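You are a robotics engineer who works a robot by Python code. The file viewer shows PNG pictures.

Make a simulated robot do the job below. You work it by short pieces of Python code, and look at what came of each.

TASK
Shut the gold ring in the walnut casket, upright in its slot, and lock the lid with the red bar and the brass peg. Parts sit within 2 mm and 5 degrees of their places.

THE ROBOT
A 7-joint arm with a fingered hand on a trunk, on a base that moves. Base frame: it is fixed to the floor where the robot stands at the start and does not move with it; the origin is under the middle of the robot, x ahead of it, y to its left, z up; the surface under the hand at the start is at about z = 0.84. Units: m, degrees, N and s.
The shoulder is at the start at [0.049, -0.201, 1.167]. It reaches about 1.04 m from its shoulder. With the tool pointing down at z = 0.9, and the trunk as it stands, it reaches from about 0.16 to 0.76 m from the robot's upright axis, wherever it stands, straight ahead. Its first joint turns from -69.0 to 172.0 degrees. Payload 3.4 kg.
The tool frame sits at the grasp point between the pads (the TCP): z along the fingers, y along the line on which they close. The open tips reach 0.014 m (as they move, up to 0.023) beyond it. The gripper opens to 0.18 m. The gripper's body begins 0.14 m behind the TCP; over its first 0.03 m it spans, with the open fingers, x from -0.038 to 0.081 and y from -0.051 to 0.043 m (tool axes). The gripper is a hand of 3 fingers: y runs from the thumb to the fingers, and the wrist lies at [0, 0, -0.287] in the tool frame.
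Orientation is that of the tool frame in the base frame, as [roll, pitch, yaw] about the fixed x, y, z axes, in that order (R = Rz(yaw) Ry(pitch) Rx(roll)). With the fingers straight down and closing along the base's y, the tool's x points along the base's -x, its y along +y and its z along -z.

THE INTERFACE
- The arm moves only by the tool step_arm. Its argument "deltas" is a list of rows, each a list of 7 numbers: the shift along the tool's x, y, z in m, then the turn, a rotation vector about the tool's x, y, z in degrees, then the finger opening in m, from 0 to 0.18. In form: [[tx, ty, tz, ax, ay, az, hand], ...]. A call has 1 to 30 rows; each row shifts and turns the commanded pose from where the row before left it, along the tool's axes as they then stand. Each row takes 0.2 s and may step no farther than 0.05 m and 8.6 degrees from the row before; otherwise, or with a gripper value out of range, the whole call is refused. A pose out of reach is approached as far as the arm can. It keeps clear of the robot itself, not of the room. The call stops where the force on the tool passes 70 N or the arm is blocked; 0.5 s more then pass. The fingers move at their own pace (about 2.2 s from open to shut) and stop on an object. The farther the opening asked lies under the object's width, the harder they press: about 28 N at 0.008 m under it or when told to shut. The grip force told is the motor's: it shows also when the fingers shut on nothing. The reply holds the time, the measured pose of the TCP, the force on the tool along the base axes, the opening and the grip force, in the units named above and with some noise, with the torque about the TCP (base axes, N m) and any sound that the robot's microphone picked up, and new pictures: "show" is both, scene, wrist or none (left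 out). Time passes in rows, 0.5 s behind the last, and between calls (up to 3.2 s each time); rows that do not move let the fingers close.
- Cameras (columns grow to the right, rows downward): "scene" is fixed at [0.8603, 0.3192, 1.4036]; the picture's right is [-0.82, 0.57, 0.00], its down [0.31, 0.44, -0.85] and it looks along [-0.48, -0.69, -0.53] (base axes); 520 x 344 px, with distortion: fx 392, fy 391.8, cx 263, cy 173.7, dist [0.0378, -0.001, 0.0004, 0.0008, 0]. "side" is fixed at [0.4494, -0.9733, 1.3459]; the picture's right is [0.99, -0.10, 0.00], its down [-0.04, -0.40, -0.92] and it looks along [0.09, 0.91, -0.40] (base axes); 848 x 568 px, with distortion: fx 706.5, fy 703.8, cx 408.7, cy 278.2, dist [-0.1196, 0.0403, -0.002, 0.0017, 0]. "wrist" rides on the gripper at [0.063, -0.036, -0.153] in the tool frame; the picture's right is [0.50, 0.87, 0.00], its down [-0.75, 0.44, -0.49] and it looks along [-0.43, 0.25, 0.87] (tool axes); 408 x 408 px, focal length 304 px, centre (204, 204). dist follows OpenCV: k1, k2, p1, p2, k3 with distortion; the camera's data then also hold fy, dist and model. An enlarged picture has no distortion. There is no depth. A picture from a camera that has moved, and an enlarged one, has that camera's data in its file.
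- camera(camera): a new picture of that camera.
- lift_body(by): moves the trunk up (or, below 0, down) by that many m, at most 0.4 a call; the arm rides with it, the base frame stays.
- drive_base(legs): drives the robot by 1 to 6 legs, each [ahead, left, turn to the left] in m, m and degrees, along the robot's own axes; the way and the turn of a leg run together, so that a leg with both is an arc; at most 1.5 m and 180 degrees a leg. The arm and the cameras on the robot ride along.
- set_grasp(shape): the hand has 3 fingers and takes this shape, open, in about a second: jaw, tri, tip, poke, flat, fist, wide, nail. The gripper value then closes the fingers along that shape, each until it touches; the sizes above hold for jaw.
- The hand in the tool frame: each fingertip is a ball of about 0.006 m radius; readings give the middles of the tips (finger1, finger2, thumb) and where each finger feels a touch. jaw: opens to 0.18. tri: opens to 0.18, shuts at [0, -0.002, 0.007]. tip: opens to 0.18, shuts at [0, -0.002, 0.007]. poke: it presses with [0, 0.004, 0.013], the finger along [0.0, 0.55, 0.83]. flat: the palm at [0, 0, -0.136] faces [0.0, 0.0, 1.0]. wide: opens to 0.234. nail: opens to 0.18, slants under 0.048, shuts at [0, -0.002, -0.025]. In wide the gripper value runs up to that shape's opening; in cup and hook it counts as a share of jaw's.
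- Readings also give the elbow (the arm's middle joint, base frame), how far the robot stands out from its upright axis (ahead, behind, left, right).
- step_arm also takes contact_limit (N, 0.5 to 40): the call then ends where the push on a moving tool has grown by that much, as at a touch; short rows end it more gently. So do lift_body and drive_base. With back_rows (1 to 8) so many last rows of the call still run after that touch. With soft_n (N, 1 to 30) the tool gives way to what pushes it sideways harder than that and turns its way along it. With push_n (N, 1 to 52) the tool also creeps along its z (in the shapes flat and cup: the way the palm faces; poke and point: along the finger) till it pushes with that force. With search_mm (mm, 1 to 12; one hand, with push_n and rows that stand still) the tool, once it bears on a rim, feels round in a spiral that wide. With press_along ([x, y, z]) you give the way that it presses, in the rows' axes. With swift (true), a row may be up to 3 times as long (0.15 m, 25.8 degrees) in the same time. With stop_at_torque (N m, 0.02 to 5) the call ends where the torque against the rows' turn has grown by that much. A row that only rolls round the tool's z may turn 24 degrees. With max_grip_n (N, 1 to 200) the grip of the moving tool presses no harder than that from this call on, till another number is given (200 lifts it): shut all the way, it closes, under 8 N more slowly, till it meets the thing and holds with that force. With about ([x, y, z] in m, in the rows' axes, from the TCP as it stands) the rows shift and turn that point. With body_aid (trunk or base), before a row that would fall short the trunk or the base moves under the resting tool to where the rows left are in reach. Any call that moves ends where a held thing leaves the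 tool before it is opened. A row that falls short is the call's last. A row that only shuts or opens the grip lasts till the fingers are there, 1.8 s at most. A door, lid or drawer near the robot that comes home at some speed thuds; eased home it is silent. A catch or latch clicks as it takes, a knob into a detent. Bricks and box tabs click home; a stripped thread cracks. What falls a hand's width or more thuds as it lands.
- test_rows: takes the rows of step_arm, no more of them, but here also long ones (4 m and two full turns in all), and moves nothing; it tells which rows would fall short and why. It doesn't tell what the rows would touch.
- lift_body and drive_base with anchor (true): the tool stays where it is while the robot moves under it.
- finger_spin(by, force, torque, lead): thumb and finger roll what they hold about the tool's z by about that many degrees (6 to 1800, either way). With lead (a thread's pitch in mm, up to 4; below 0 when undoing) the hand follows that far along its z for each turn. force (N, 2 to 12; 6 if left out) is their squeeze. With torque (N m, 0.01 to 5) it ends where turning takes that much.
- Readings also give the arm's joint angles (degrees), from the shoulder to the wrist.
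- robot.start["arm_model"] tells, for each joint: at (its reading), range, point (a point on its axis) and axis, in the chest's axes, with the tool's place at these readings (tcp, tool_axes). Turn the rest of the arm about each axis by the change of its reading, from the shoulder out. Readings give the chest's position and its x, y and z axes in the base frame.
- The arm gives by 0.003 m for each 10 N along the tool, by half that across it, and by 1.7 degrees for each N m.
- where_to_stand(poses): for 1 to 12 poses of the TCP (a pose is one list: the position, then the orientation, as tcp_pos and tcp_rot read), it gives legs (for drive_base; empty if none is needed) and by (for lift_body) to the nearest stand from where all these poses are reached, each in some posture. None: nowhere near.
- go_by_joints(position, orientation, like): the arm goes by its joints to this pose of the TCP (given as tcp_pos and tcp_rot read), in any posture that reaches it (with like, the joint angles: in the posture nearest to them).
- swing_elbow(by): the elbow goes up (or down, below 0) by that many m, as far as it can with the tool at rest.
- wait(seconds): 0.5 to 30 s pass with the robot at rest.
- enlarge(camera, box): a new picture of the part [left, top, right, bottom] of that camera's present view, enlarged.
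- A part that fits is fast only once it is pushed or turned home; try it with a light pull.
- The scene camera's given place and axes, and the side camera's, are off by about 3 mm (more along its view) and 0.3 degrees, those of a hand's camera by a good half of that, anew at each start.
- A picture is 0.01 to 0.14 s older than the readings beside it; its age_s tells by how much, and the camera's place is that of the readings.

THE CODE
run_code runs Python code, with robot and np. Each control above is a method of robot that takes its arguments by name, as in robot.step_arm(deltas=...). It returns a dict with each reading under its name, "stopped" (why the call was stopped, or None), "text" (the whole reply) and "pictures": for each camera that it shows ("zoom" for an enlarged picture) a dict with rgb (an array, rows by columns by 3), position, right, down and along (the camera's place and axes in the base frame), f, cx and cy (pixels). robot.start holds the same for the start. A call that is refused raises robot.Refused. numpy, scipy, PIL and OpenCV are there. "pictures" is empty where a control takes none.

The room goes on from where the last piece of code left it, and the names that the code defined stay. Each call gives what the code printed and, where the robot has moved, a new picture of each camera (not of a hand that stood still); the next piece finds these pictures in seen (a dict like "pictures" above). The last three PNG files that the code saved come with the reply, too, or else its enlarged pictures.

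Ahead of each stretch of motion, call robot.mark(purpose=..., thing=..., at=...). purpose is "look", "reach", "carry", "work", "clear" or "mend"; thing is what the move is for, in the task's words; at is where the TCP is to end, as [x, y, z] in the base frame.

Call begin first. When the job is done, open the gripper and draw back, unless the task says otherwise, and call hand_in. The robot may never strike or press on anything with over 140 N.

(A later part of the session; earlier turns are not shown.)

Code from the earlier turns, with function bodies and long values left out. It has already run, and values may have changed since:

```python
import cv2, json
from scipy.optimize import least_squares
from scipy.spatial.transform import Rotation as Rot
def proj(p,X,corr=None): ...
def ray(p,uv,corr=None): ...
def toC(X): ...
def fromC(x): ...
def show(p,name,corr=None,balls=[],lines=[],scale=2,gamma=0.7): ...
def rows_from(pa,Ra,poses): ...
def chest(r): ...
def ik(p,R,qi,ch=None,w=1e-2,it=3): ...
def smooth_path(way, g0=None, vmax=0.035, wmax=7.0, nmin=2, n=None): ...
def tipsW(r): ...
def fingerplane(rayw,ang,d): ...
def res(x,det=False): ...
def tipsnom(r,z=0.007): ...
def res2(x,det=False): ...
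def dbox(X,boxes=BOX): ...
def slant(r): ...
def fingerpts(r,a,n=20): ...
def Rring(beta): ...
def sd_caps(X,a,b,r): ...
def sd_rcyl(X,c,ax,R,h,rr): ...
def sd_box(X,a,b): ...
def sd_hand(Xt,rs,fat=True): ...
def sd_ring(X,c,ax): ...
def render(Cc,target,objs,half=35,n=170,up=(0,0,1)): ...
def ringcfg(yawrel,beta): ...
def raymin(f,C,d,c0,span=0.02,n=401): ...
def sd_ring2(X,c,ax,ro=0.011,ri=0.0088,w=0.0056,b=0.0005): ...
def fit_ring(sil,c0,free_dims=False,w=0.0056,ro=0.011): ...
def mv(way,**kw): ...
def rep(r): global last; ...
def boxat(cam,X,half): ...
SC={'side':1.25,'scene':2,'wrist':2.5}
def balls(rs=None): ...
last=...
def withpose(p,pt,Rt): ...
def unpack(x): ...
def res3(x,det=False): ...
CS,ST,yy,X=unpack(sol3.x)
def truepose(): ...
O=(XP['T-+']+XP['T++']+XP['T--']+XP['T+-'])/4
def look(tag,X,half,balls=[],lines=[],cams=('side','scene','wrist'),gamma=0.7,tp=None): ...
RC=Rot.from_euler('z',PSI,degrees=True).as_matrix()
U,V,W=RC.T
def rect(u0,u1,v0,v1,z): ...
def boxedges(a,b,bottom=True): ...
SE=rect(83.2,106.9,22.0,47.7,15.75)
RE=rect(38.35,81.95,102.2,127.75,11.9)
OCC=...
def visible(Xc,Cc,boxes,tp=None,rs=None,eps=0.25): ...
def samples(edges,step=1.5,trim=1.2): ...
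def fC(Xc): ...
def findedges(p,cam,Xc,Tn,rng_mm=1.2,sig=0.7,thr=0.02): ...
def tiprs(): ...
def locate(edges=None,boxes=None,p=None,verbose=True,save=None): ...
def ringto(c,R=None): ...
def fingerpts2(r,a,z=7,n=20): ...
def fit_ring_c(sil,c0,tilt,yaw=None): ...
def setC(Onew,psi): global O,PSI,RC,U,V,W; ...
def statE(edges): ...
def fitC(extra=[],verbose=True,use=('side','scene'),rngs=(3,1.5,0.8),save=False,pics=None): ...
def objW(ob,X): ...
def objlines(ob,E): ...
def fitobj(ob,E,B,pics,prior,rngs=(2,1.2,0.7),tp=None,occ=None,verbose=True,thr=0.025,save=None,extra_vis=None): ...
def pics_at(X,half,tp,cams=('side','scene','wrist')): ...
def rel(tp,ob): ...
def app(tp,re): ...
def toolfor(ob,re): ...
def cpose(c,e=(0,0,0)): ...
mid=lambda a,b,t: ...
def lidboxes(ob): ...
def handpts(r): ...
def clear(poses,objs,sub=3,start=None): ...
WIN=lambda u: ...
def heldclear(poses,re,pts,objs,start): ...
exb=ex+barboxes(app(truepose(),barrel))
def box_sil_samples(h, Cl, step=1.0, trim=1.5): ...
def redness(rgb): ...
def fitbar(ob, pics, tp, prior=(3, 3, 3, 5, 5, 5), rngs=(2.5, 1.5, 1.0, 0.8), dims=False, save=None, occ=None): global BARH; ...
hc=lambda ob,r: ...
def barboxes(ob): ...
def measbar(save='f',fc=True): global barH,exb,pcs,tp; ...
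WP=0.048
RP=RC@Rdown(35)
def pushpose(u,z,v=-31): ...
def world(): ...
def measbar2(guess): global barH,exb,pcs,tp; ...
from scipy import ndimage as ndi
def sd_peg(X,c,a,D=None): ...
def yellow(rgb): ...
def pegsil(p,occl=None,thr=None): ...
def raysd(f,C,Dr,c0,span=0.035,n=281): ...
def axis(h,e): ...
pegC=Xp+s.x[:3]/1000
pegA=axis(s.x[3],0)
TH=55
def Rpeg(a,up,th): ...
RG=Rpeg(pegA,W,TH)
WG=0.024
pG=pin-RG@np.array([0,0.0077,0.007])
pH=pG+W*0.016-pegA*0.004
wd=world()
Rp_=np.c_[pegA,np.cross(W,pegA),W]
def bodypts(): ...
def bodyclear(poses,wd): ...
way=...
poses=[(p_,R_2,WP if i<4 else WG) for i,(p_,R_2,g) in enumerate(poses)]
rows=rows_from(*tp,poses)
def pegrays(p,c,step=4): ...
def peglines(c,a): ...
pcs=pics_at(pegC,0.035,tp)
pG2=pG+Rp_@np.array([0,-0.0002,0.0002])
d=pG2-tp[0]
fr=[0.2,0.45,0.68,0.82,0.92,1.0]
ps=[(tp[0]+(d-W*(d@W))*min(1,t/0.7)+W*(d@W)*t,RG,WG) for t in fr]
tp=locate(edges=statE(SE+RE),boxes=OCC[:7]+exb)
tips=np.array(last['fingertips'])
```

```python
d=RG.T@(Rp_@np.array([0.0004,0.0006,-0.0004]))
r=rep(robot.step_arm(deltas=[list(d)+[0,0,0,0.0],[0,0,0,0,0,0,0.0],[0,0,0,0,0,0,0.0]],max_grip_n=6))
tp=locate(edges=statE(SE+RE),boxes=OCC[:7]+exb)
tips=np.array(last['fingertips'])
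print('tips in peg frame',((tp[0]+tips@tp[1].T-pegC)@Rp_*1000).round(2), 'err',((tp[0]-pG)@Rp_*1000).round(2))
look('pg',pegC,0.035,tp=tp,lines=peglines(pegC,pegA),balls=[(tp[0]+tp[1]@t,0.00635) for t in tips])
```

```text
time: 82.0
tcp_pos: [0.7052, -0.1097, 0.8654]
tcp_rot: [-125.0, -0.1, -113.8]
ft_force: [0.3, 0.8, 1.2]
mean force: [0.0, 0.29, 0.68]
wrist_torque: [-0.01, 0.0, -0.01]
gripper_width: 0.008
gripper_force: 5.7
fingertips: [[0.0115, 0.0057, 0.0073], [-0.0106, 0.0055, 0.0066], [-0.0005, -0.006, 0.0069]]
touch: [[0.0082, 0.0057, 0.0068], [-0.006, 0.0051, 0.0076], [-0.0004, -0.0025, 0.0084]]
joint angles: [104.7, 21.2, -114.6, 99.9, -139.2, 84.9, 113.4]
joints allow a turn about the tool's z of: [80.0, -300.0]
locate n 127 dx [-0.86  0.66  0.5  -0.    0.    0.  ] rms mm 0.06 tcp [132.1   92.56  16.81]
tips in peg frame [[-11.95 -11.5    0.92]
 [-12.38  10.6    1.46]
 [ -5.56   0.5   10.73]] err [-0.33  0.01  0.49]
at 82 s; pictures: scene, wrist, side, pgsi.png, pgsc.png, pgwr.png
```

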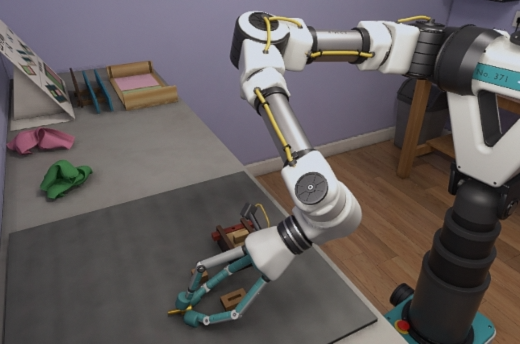

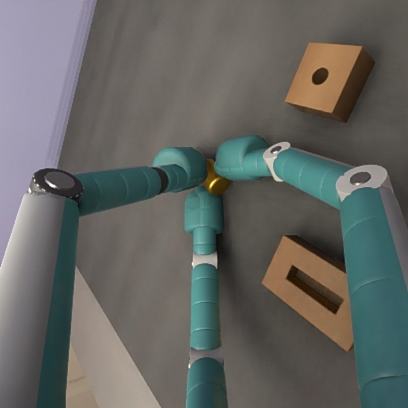

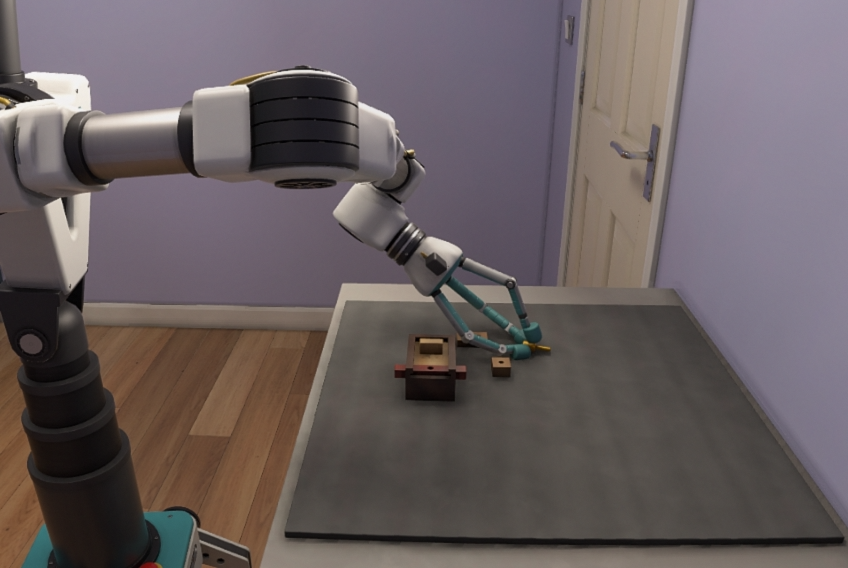

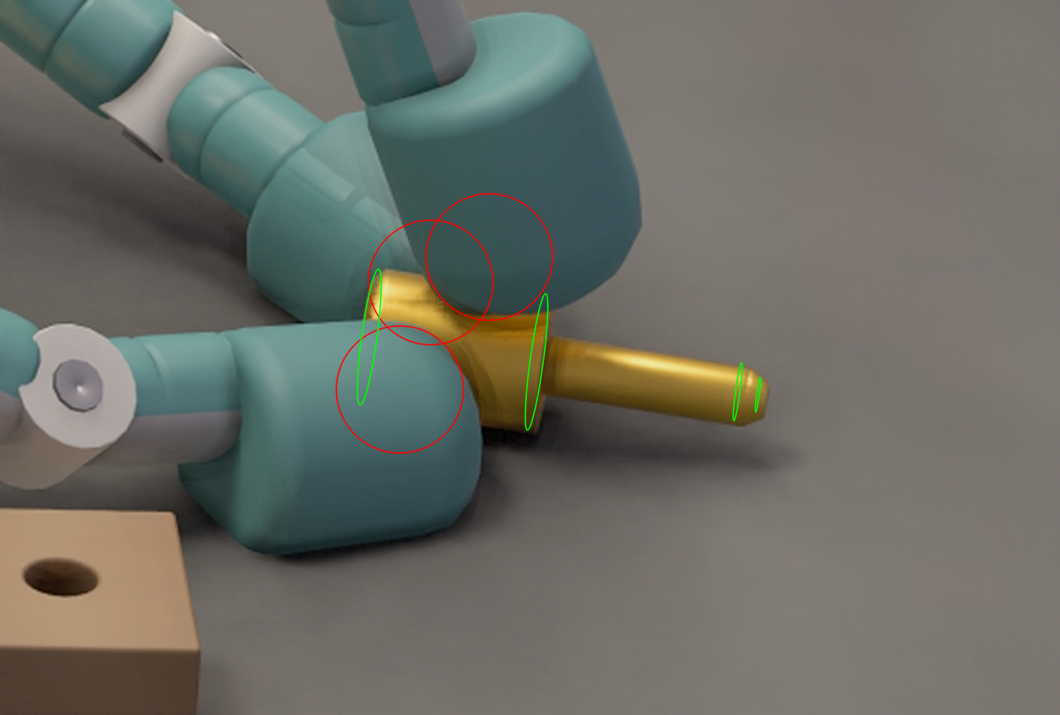

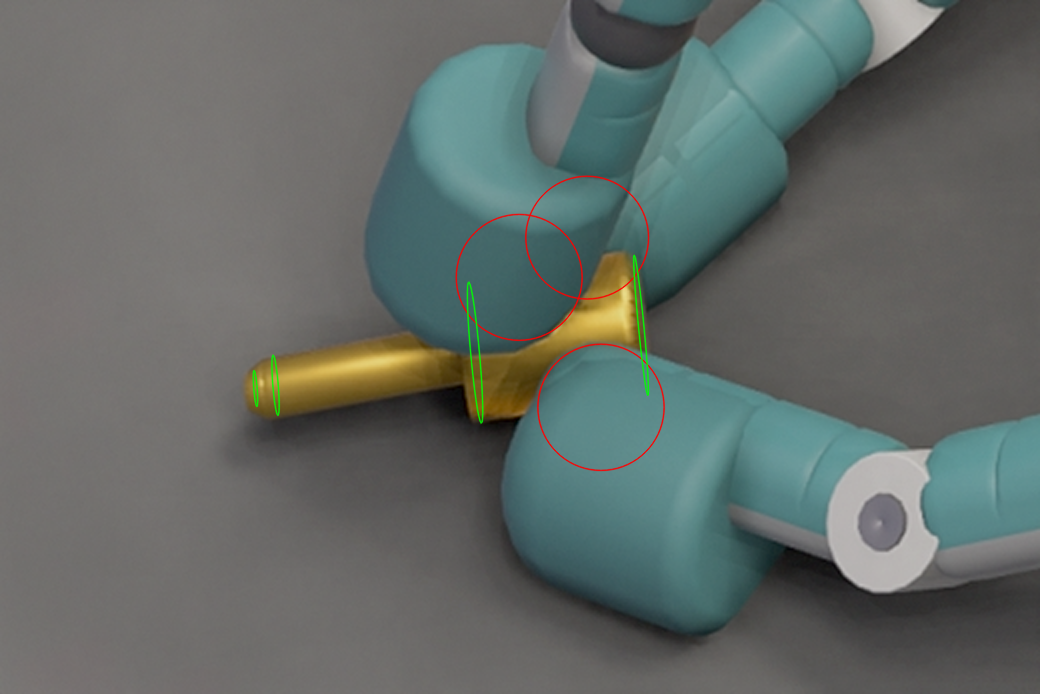

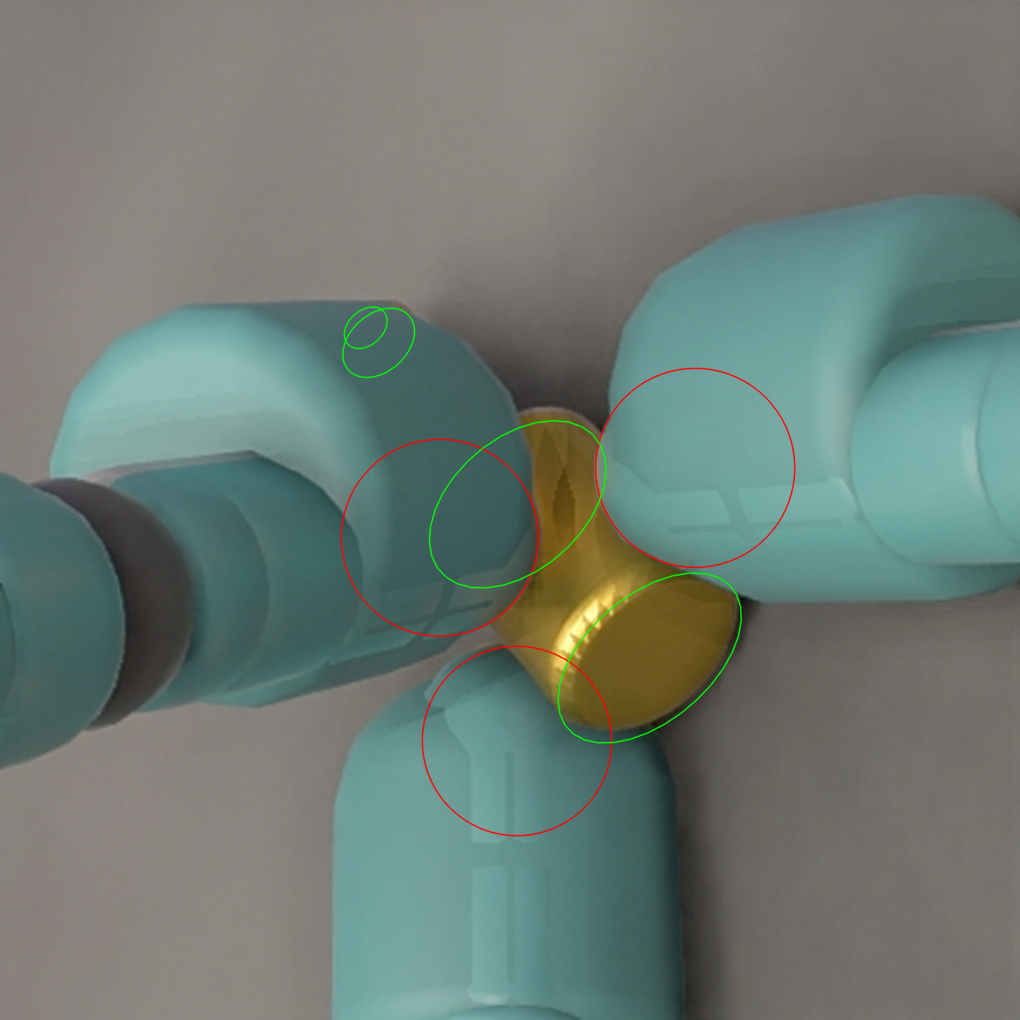

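```python
def pegsil2(p,c,cg,ag):
    rgb=p['rgb'].astype(np.float32); y=yellow(rgb); s=rgb.sum(-1)+30; sat=y/s*3
    m=(sat>0.33)&(rgb[...,0]>rgb[...,2]+12)&(rgb[...,1]>0.62*rgb[...,0])&(rgb[...,0]>0.98*rgb[...,1])
    m=ndi.binary_fill_holes(ndi.binary_closing(m|((rgb[...,0]>215)&(y>14)),iterations=2))
    l,n=ndi.label(m); uv=proj(p,np.array([cg+ag*t/1000 for t in np.linspace(-18,22,21)]),CS[c])
    dist=np.ones(m.shape,bool)
    for a in uv.astype(int):
        if 0<=a[1]<m.shape[0] and 0<=a[0]<m.shape[1]: dist[a[1],a[0]]=False
    dist=ndi.distance_transform_edt(dist); pxmm=p['f']/np.linalg.norm(cg-p['position'])/1000
    out=[]
    for k in range(1,n+1):
        mk=l==k
        if mk.sum()>3*pxmm**2 and np.median(dist[mk])<8*pxmm:
            out.append(max(cv2.findContours(mk.astype(np.uint8),cv2.RETR_EXTERNAL,cv2.CHAIN_APPROX_NONE)[0],key=len)[:,0,:]+0.5)
    if not out: return np.zeros((0,2))
    S=np.vstack(out); rgb=cv2.GaussianBlur(rgb,(0,0),0.8)
    teal=ndi.binary_dilation((rgb[...,1]>rgb[...,0]*1.10+3)&(rgb[...,2]>rgb[...,0]*1.02),iterations=int(1.3*pxmm)+1)
    h,w=teal.shape; ok=~teal[S[:,1].astype(int),S[:,0].astype(int)]&(S.min(1)>3)&(S[:,0]<w-3)&(S[:,1]<h-3)
    return S[ok]
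def fitpeg(cg,ag,pcs,save='q',prior=(3,3,3,15,15),step=3,filt=None):
    D=[]
    for c,p in pcs:
        S=pegsil2(p,c,cg,ag)
        if filt: S=filt(c,p,S)
        S=S[::step]
        if len(S):
            rr=[ray(p,uv,CS[c]) for uv in S]; D.append((c,p,S,np.array([r[0] for r in rr]),np.array([r[1] for r in rr])))
    e1=np.cross(ag,[0.3,0.5,0.8]); e1/=np.linalg.norm(e1); e2=np.cross(ag,e1)
    def mk(x):
        a=ag+np.radians(x[3])*e1+np.radians(x[4])*e2; return cg+x[:3]/1000,a/np.linalg.norm(a)
    def f(x):
        c_,a_=mk(x); return np.r_[np.concatenate([raysd(lambda X:sd_peg(X,c_,a_),d[3],d[4],c_,n=201) for d in D]),0.15*x/np.array(prior)]
    x=np.zeros(5)
    for fs,lo in ((1.0,'soft_l1'),(0.4,'cauchy'),(0.12,'cauchy')):
        s_=least_squares(f,x,loss=lo,f_scale=fs,jac='3-point'); x=s_.x
    c_,a_=mk(x); print('peg n',[(d[0],len(d[2])) for d in D],'med',np.median(np.abs(s_.fun[:-5])).round(3),'shoulder',toC(c_).round(2),'tip',toC(c_+a_*0.022).round(2),'axis',(a_@RC).round(3))
    if save:
        for c,p in pcs:
            S=[d[2] for d in D if d[0]==c]; q=dict(p,rgb=p['rgb'].copy())
            for uv in (S[0] if S else []): q['rgb'][int(uv[1]),int(uv[0])]=(255,0,0)
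            show(q,save+c[:2]+'.png',CS[c],lines=peglines(c_,a_),scale=SC[c])
    return c_,a_
def inhand(c_,a_,tp):
    ct=(c_-tp[0])@tp[1]; at=a_@tp[1]
    print('in hand: shoulder',(ct*1000).round(2),'axis',at.round(3),'theta',np.degrees(np.arctan2(at[2],-at[1])).round(1),'side',np.degrees(np.arcsin(at[0])).round(1))
    T=np.array(last['fingertips'])-ct; s=T@at; print(' tips axial',(s*1000).round(1),'radial',(np.linalg.norm(T-s[:,None]*at,axis=1)*1000).round(1))
    return ct,at
c1,a1=fitpeg(pegC+pegA*0.0009,pegA,pics_at(pegC,0.035,tp),save=None); ct,at=inhand(c1,a1,tp)
robot.mark(purpose='carry',thing='brass peg',at=list(fromC([0,-35,60])))
rows=[list(RG.T@(W*dz/1000))+[0,0,0,0.0] for dz in (2,4,7,9,8,5)]
r=rep(robot.step_arm(deltas=rows))
tp=locate(edges=statE(SE+RE),boxes=OCC[:7]+exb)
cg,ag=tp[0]+tp[1]@ct,tp[1]@at
c1,a1=fitpeg(cg,ag,pics_at(cg,0.035,tp)); ct,at=inhand(c1,a1,tp)
```

```text
peg n [('side', 148), ('scene', 83), ('wrist', 22)] med 0.049 shoulder [147.02  88.34   6.94] tip [168.3   82.75   6.61] axis [ 0.967 -0.254 -0.015]
in hand: shoulder [ 0.14 -0.8  18.37] axis [-0.008 -0.56   0.828] theta 55.9 side -0.5
 tips axial [-12.9 -13.2  -6.6] radial [11.3 10.9 10.8]
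time: 83.3
tcp_pos: [0.7051, -0.1084, 0.8764]
tcp_rot: [-125.0, -0.2, -113.7]
ft_force: [-0.5, 0.3, 0.1]
wrist_torque: [-0.01, 0.01, 0.0]
gripper_width: 0.0049
gripper_force: 5.9
fingertips: [[0.0075, 0.0035, 0.0068], [-0.0066, 0.0038, 0.0066], [-0.0001, -0.0032, 0.0056]]
joint angles: [105.3, 21.7, -113.7, 100.2, -138.6, 85.3, 112.3]
joints allow a turn about the tool's z of: [80.0, -300.0]
stopped in row 5: the held thing left the tool; the commanded pose is now the measured one
locate n 117 dx [ 0.73 -0.84 -0.8  -0.01 -0.    0.02] rms mm 0.061 tcp [133.4   92.33  26.52]
peg n [('scene', 84), ('wrist', 28)] med 0.049 shoulder [146.68  87.35   6.98] tip [167.77  81.07   7.18] axis [ 0.958 -0.285  0.009]
in hand: shoulder [ 1.29  7.89 22.78] axis [ 0.023 -0.581  0.813] theta 54.4 side 1.3
 tips axial [-10.3 -11.   -7.6] radial [14.4 14.9 19.1]
at 83 s; pictures: scene, wrist, side, qsi.png, qsc.png, qwr.png
```

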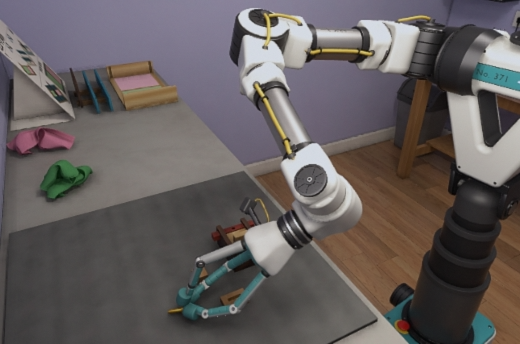

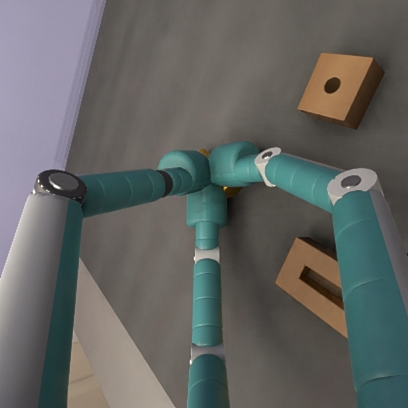

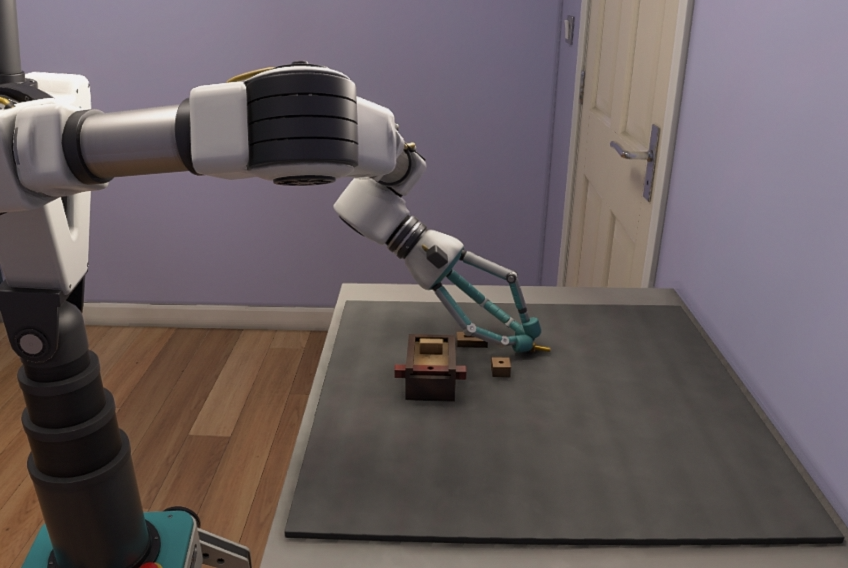

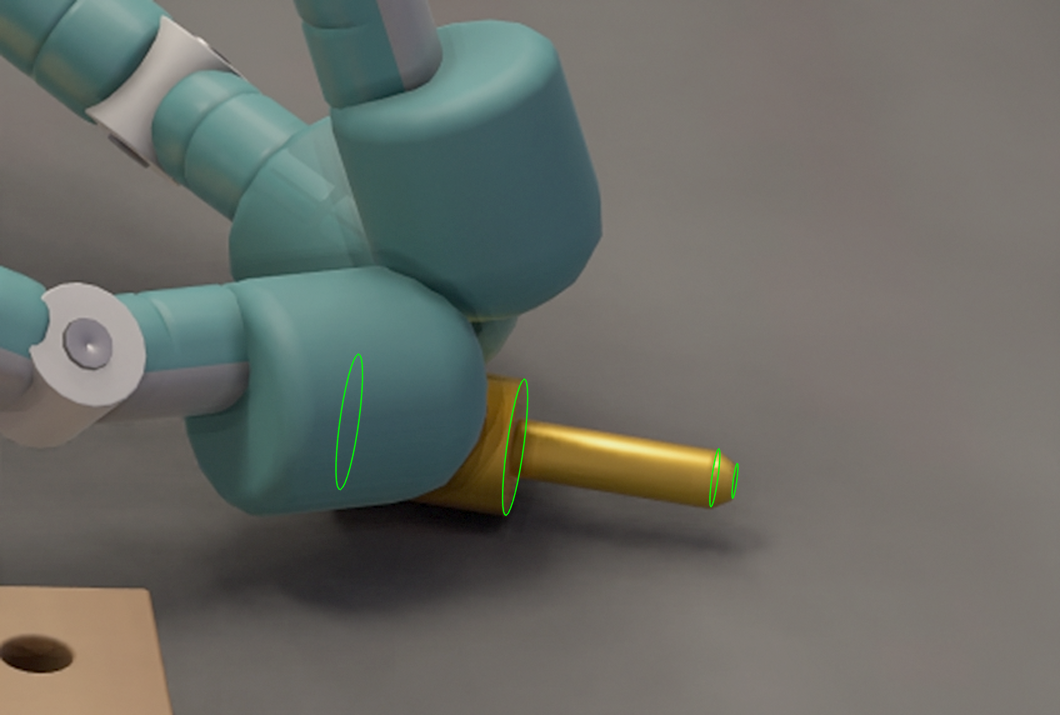

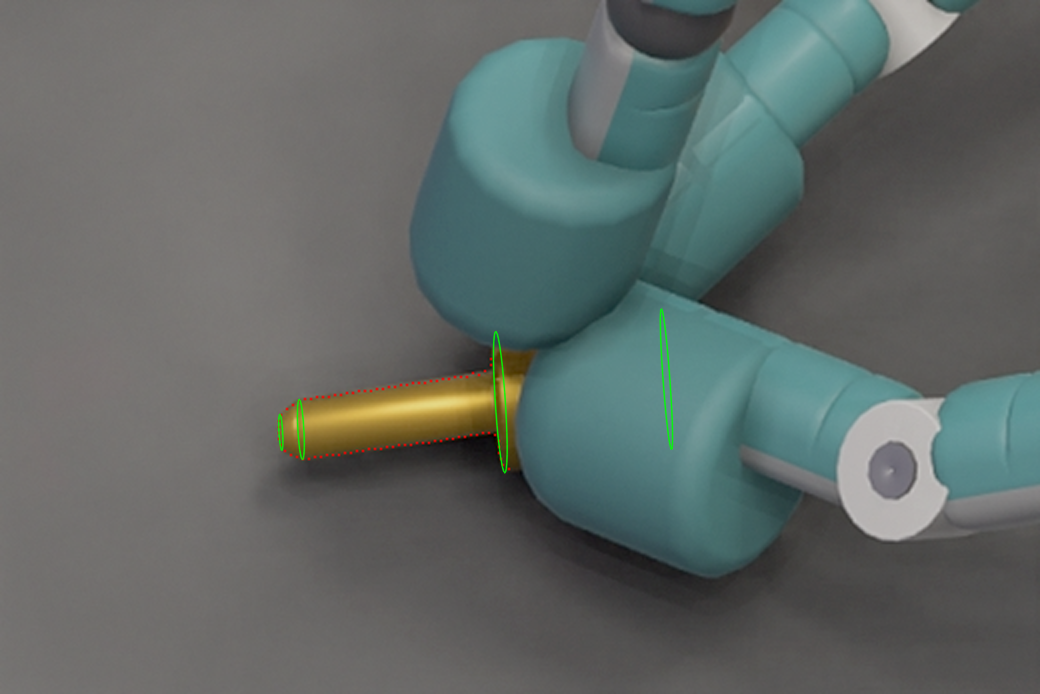

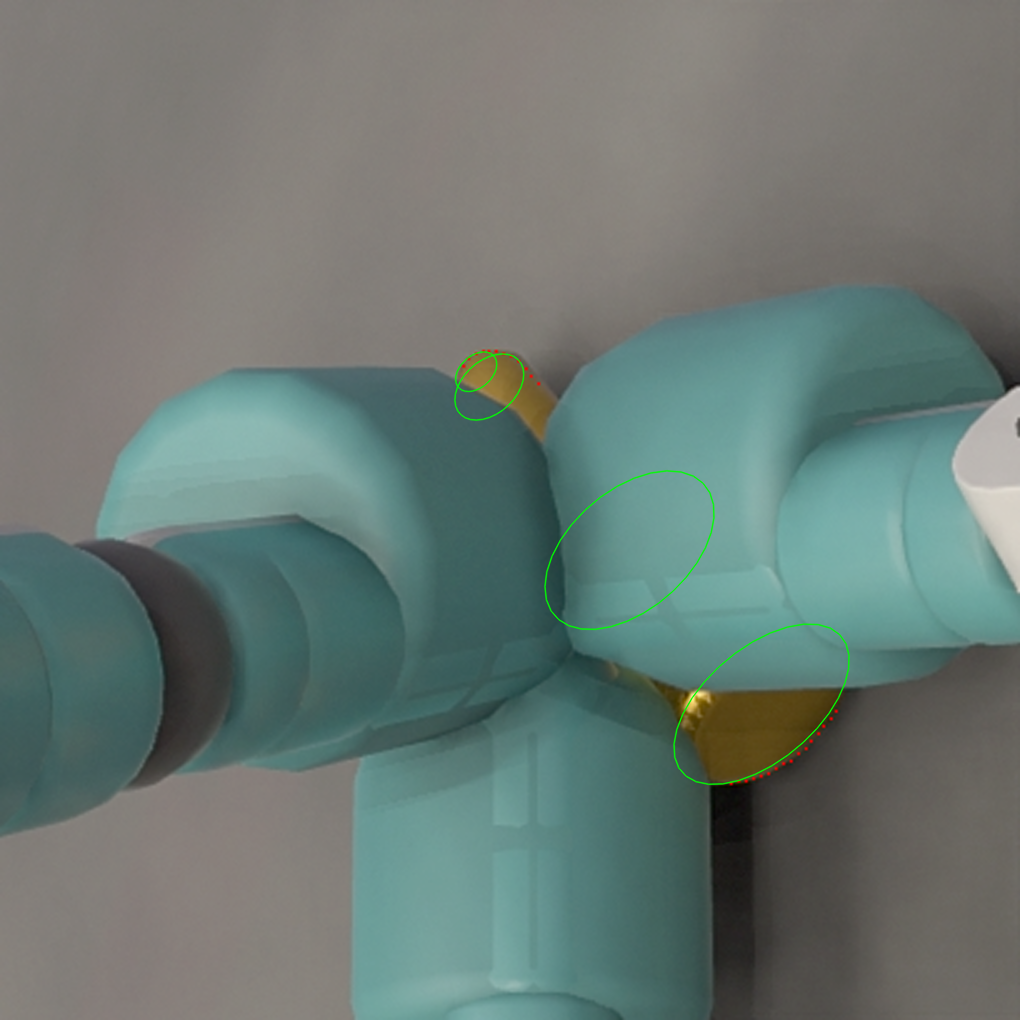

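```python
c1,a1=fitpeg(c1,a1,pics_at(c1,0.035,tp),save=None)
pegC=c1.copy(); pegA=a1*[1,1,0]; pegA/=np.linalg.norm(pegA); Rp_=np.c_[pegA,np.cross(W,pegA),W]
print(np.degrees(np.arctan2(pegA[1],pegA[0])))
RG=Rpeg(pegA,W,TH)
pin=pegC-0.0128*pegA; pin[2]=O[2]+0.0060
pG=pin-RG@np.array([0,0.0077,0.007])
d=pG-tp[0]; print((d@Rp_*1000).round(2))
hz=d-W*(d@W)
ps=[(tp[0],tp[1],WG),(tp[0]+hz*0.5,mid(tp[1],RG,0.5),WG)]+[(tp[0]+hz+W*(d@W)*t,RG,WG) for t in (0.25,0.55,0.8,1.0,1.0,1.0)]
robot.mark(purpose='mend',thing='brass peg',at=list(pG))
r=rep(robot.step_arm(deltas=rows_from(*tp,ps),contact_limit=5))
tp=locate(edges=statE(SE+RE),boxes=OCC[:7]+exb)
tips=np.array(last['fingertips'])
c1,a1=fitpeg(c1,a1,pics_at(c1,0.035,tp))
print('tips in peg frame',((tp[0]+tips@tp[1].T-c1)@Rp_*1000).round(2), 'err',((tp[0]-pG)@Rp_*1000).round(2))
```

```text
peg n [('side', 207), ('scene', 85), ('wrist', 28)] med 0.06 shoulder [146.61  87.32   6.99] tip [167.68  80.98   6.94] axis [ 0.958 -0.288 -0.002]
-25.195782154607926
[ -0.02  -0.99 -10.19]
time: 86.0
tcp_pos: [0.7047, -0.1092, 0.8659]
tcp_rot: [-125.0, 0.0, -115.0]
ft_force: [-1.0, -0.2, 3.2]
mean force: [-0.25, 0.0, 2.68]
wrist_torque: [0.02, 0.0, 0.01]
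gripper_width: 0.0237
gripper_force: 0.1
fingertips: [[0.0158, 0.008, 0.0066], [-0.0163, 0.0072, 0.0068], [0.0, -0.0175, 0.0078]]
touch: [[0.0225, 0.0163, 0.0067], [-0.0233, 0.0161, 0.0071], -]
joint angles: [104.1, 21.0, -113.7, 99.1, -138.9, 86.0, 113.4]
joints allow a turn about the tool's z of: [80.0, -300.0]
locate n 127 dx [-0.45 -0.05  0.65  0.01  0.   -0.02] rms mm 0.064 tcp [131.94  92.27  17.47]
peg n [('side', 166), ('scene', 129), ('wrist', 122)] med 0.064 shoulder [146.59  87.31   6.95] tip [167.66  81.01   6.96] axis [ 0.958 -0.286  0.   ]
tips in peg frame [[-14.57 -15.26   0.18]
 [-14.11  16.84   0.72]
 [  0.98   0.61  20.36]] err [-1.36  0.51  1.14]
at 86 s; pictures: scene, wrist, side, qsi.png, qsc.png, qwr.png
```

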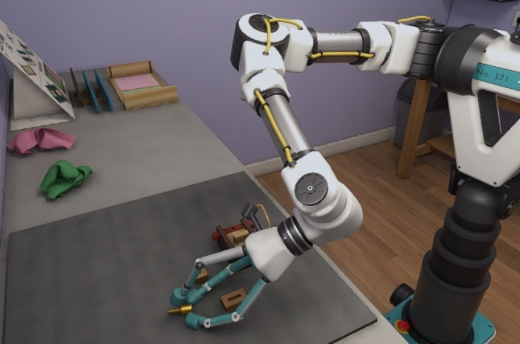

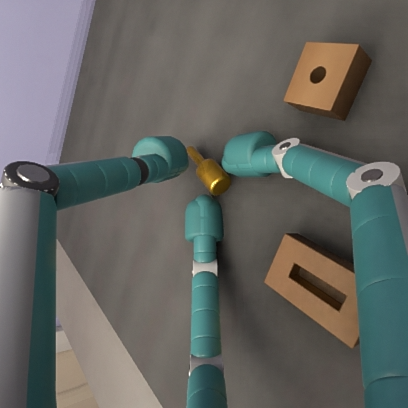

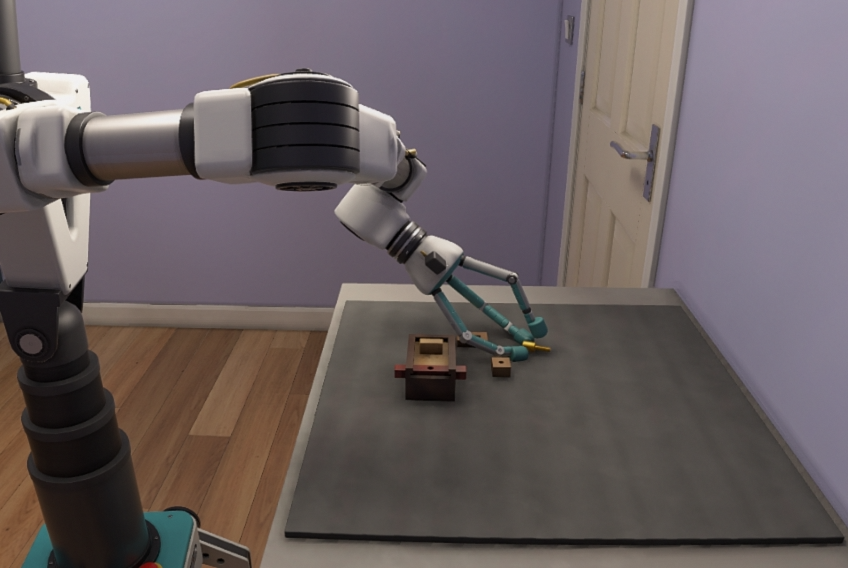

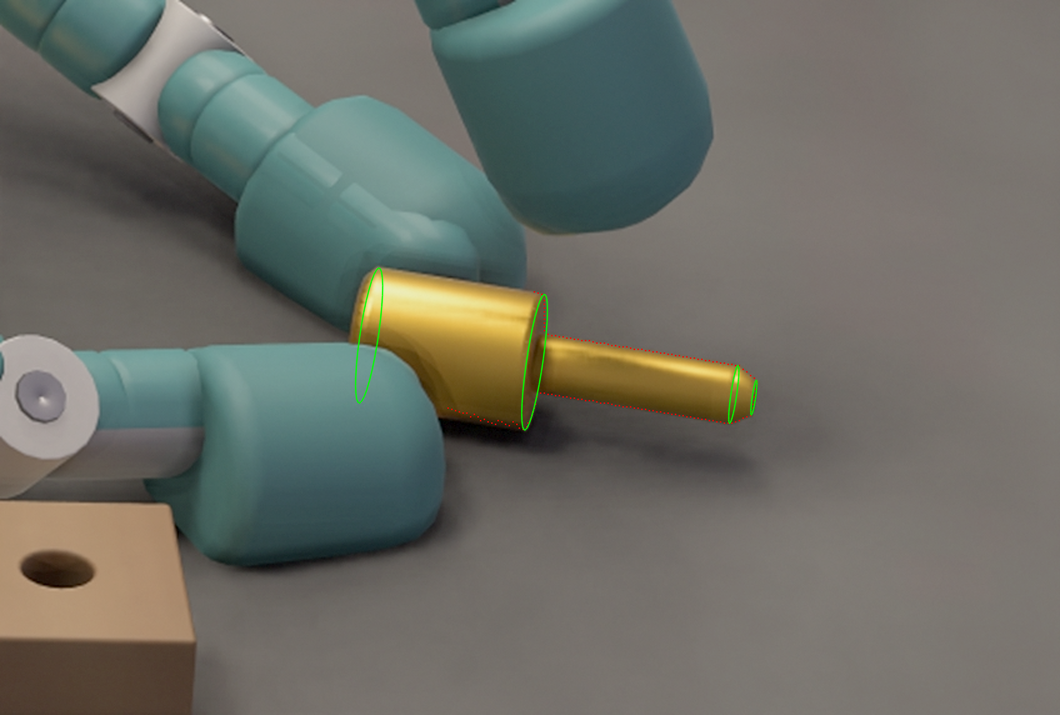

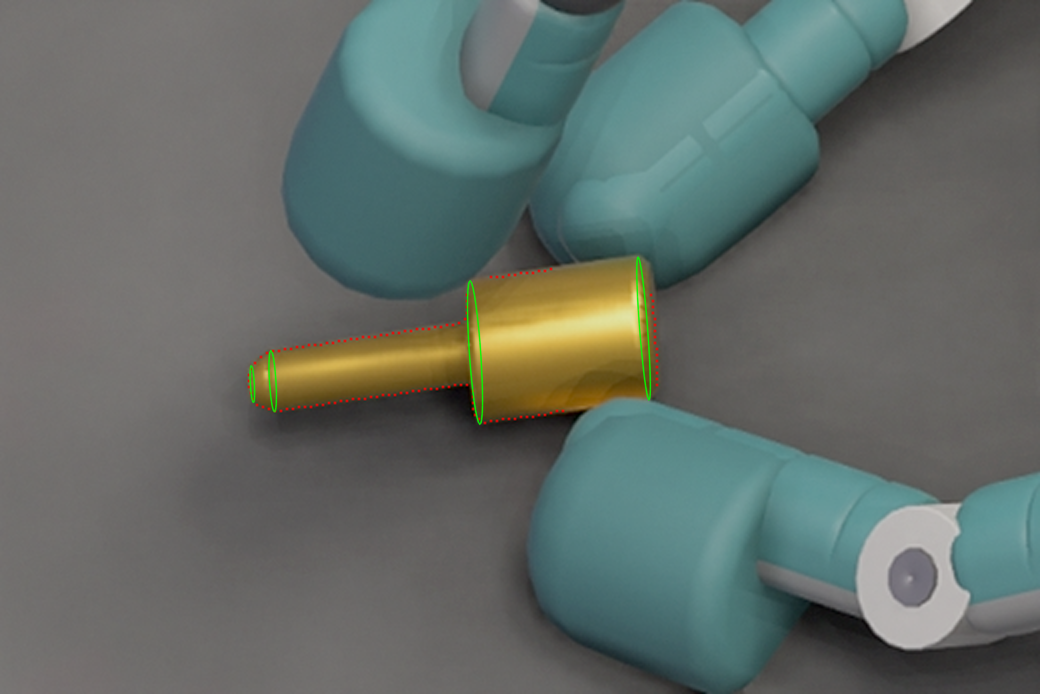

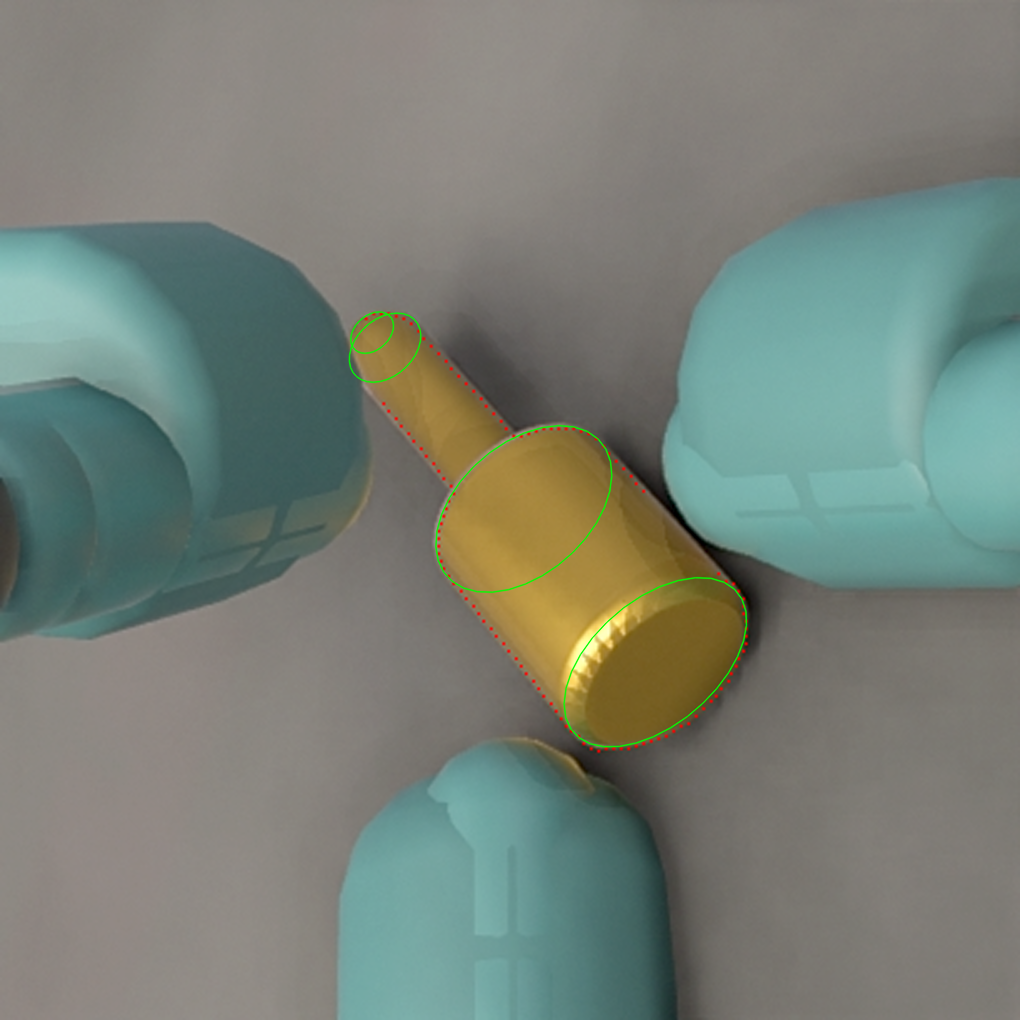

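```python
GP=0.011
d=RG.T@(Rp_@np.array([0.0013,-0.0006,-0.0002]))
r=rep(robot.step_arm(deltas=[list(d)+[0,0,0,WG],[0,0,0,0,0,0,GP],[0,0,0,0,0,0,GP],[0,0,0,0,0,0,GP]],max_grip_n=5))
tp=locate(edges=statE(SE+RE),boxes=OCC[:7]+exb)
tips=np.array(last['fingertips'])
c1,a1=fitpeg(c1,a1,pics_at(c1,0.035,tp)); ct,at=inhand(c1,a1,tp)
print('tips in peg frame',((tp[0]+tips@tp[1].T-c1)@Rp_*1000).round(2), 'err',((tp[0]-pG)@Rp_*1000).round(2))
```

```text
time: 87.8
tcp_pos: [0.7046, -0.1109, 0.8653]
tcp_rot: [-125.1, 0.0, -115.0]
ft_force: [1.1, 0.3, -0.3]
mean force: [0.05, 0.22, -0.03]
wrist_torque: [-0.02, -0.03, -0.01]
gripper_width: 0.0137
gripper_force: 5.1
fingertips: [[0.0118, 0.0052, 0.0064], [-0.0108, 0.0049, 0.0069], [0.0006, -0.0096, 0.0055]]
touch: [[0.0085, 0.0055, 0.006], [-0.0059, 0.004, 0.0076], [0.0001, -0.0034, 0.0086]]
joint angles: [104.0, 21.1, -113.7, 99.0, -139.0, 85.9, 113.3]
joints allow a turn about the tool's z of: [80.0, -300.0]
locate n 126 dx [ 0.59  0.19 -0.02  0.    0.   -0.01] rms mm 0.054 tcp [133.12  90.81  16.19]
peg n [('side', 150), ('scene', 83), ('wrist', 28)] med 0.057 shoulder [148.24  85.82   7.01] tip [169.24  79.7    4.75] axis [ 0.955 -0.278 -0.103]
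in hand: shoulder [ 0.47 -1.64 18.3 ] axis [-0.005 -0.488  0.873] theta 60.8 side -0.3
 tips axial [-13.8 -13.1  -7.3] radial [11.3 11.3 13.2]
tips in peg frame [[-13.63 -11.38   1.27]
 [-13.12  11.23   1.18]
 [ -5.88  -0.12  13.87]] err [ 0.19 -0.53 -0.13]
at 88 s; pictures: scene, wrist, side, qsi.png, qsc.png, qwr.png
```

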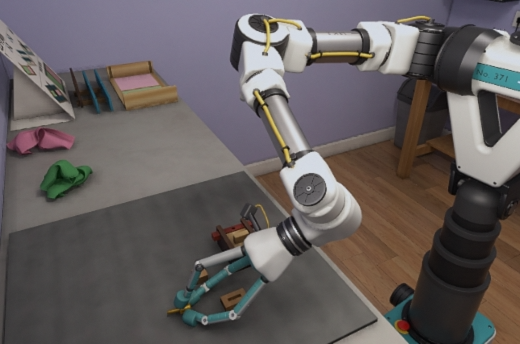

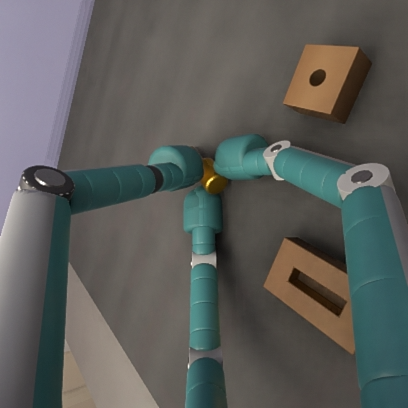

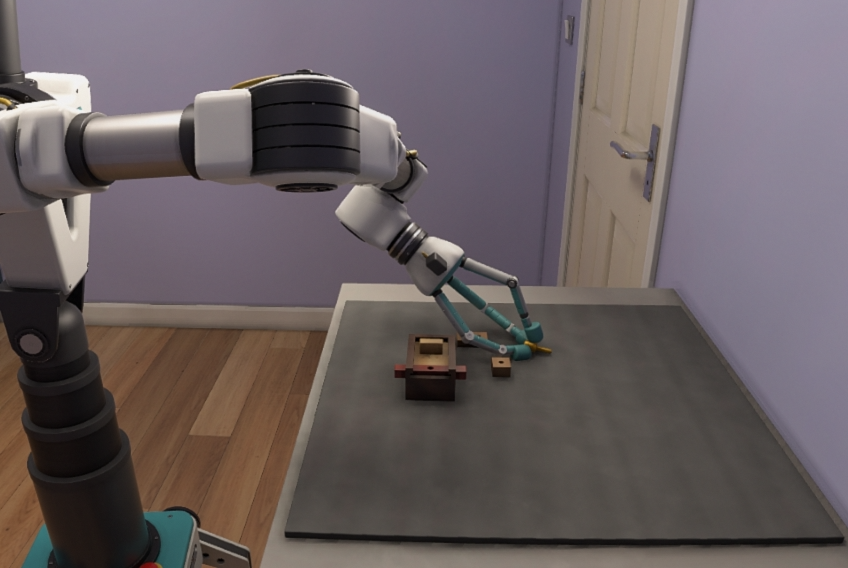

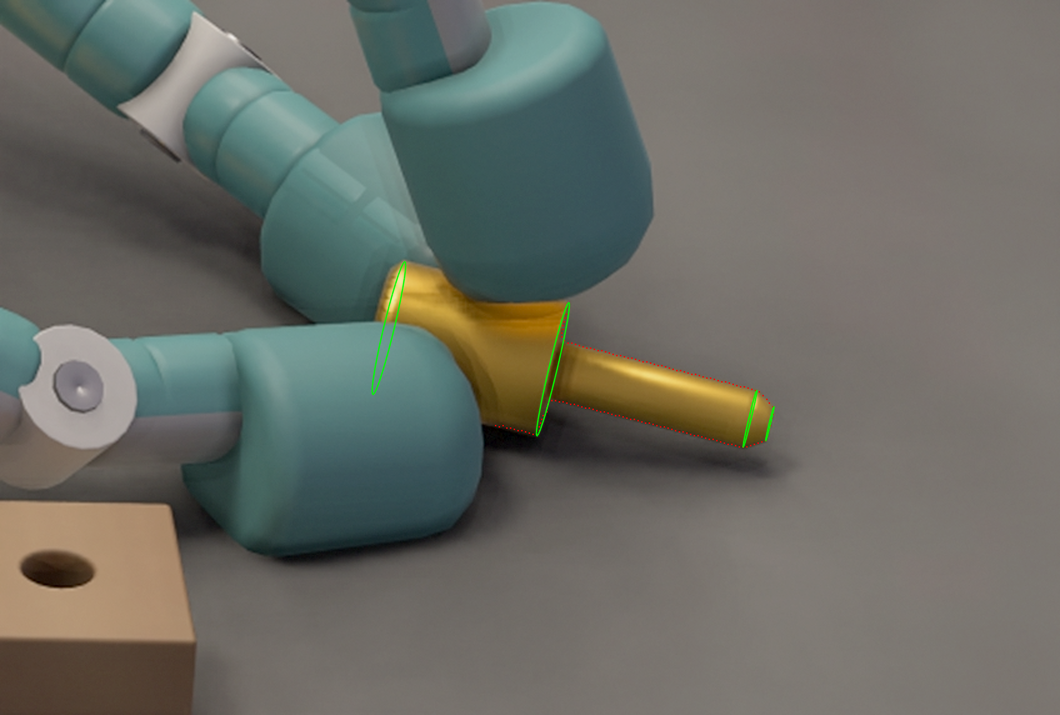

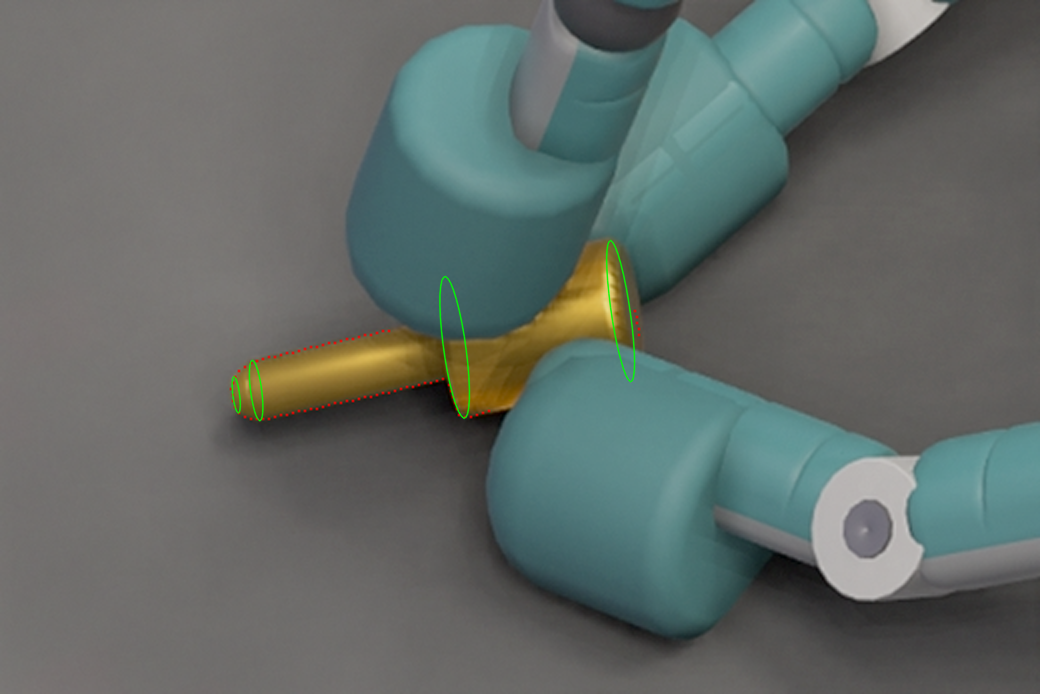

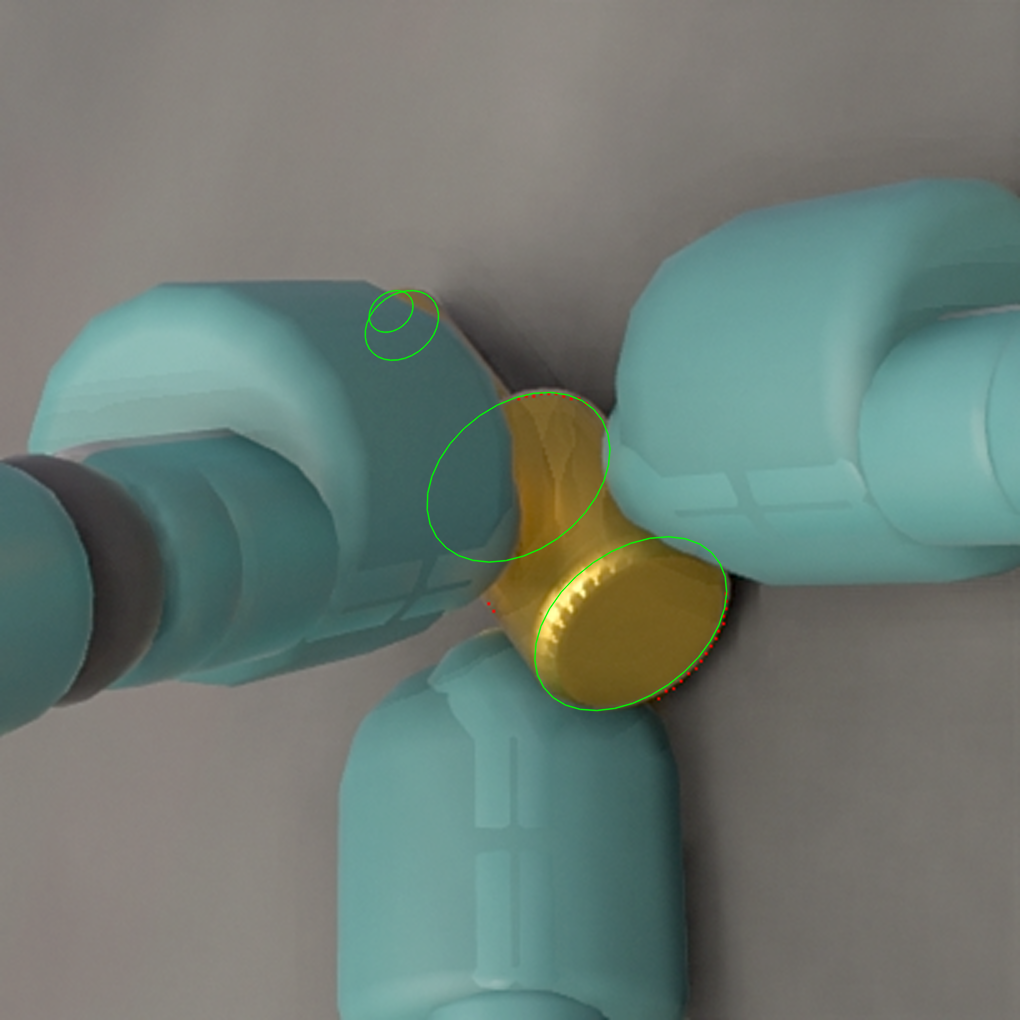

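```python
robot.mark(purpose='carry',thing='brass peg',at=list(fromC([0,-35,60])))
rows=[list(RG.T@(W*dz/1000))+[0,0,0,GP] for dz in (2,4,7,9,9,6,3)]
r=rep(robot.step_arm(deltas=rows))
tp=locate(edges=statE(SE+RE),boxes=OCC[:7]+exb)
cg,ag=tp[0]+tp[1]@ct,tp[1]@at
look('pg',cg,0.04,tp=tp,lines=peglines(cg,ag))
```

```text
time: 89.8
tcp_pos: [0.7053, -0.1099, 0.9052]
tcp_rot: [-125.1, 0.0, -115.0]
ft_force: [-0.4, -0.7, -1.1]
wrist_torque: [0.02, -0.01, 0.03]
gripper_width: 0.0125
gripper_force: 5.0
fingertips: [[0.0124, 0.006, 0.0069], [-0.0108, 0.0049, 0.0069], [0.0001, -0.0081, 0.0046]]
touch: [[0.0084, 0.0056, 0.007], [-0.0056, 0.0052, 0.007], [-0.0006, -0.0023, 0.008]]
joint angles: [107.5, 22.1, -112.2, 100.3, -135.7, 86.8, 110.9]
joints allow a turn about the tool's z of: [90.0, -300.0]
locate n 100 dx [ 0.18 -0.16 -0.14  0.    0.   -0.  ] rms mm 0.063 tcp [133.27  91.55  55.97]
at 90 s; pictures: scene, wrist, side, pgsi.png, pgsc.png, pgwr.png
```

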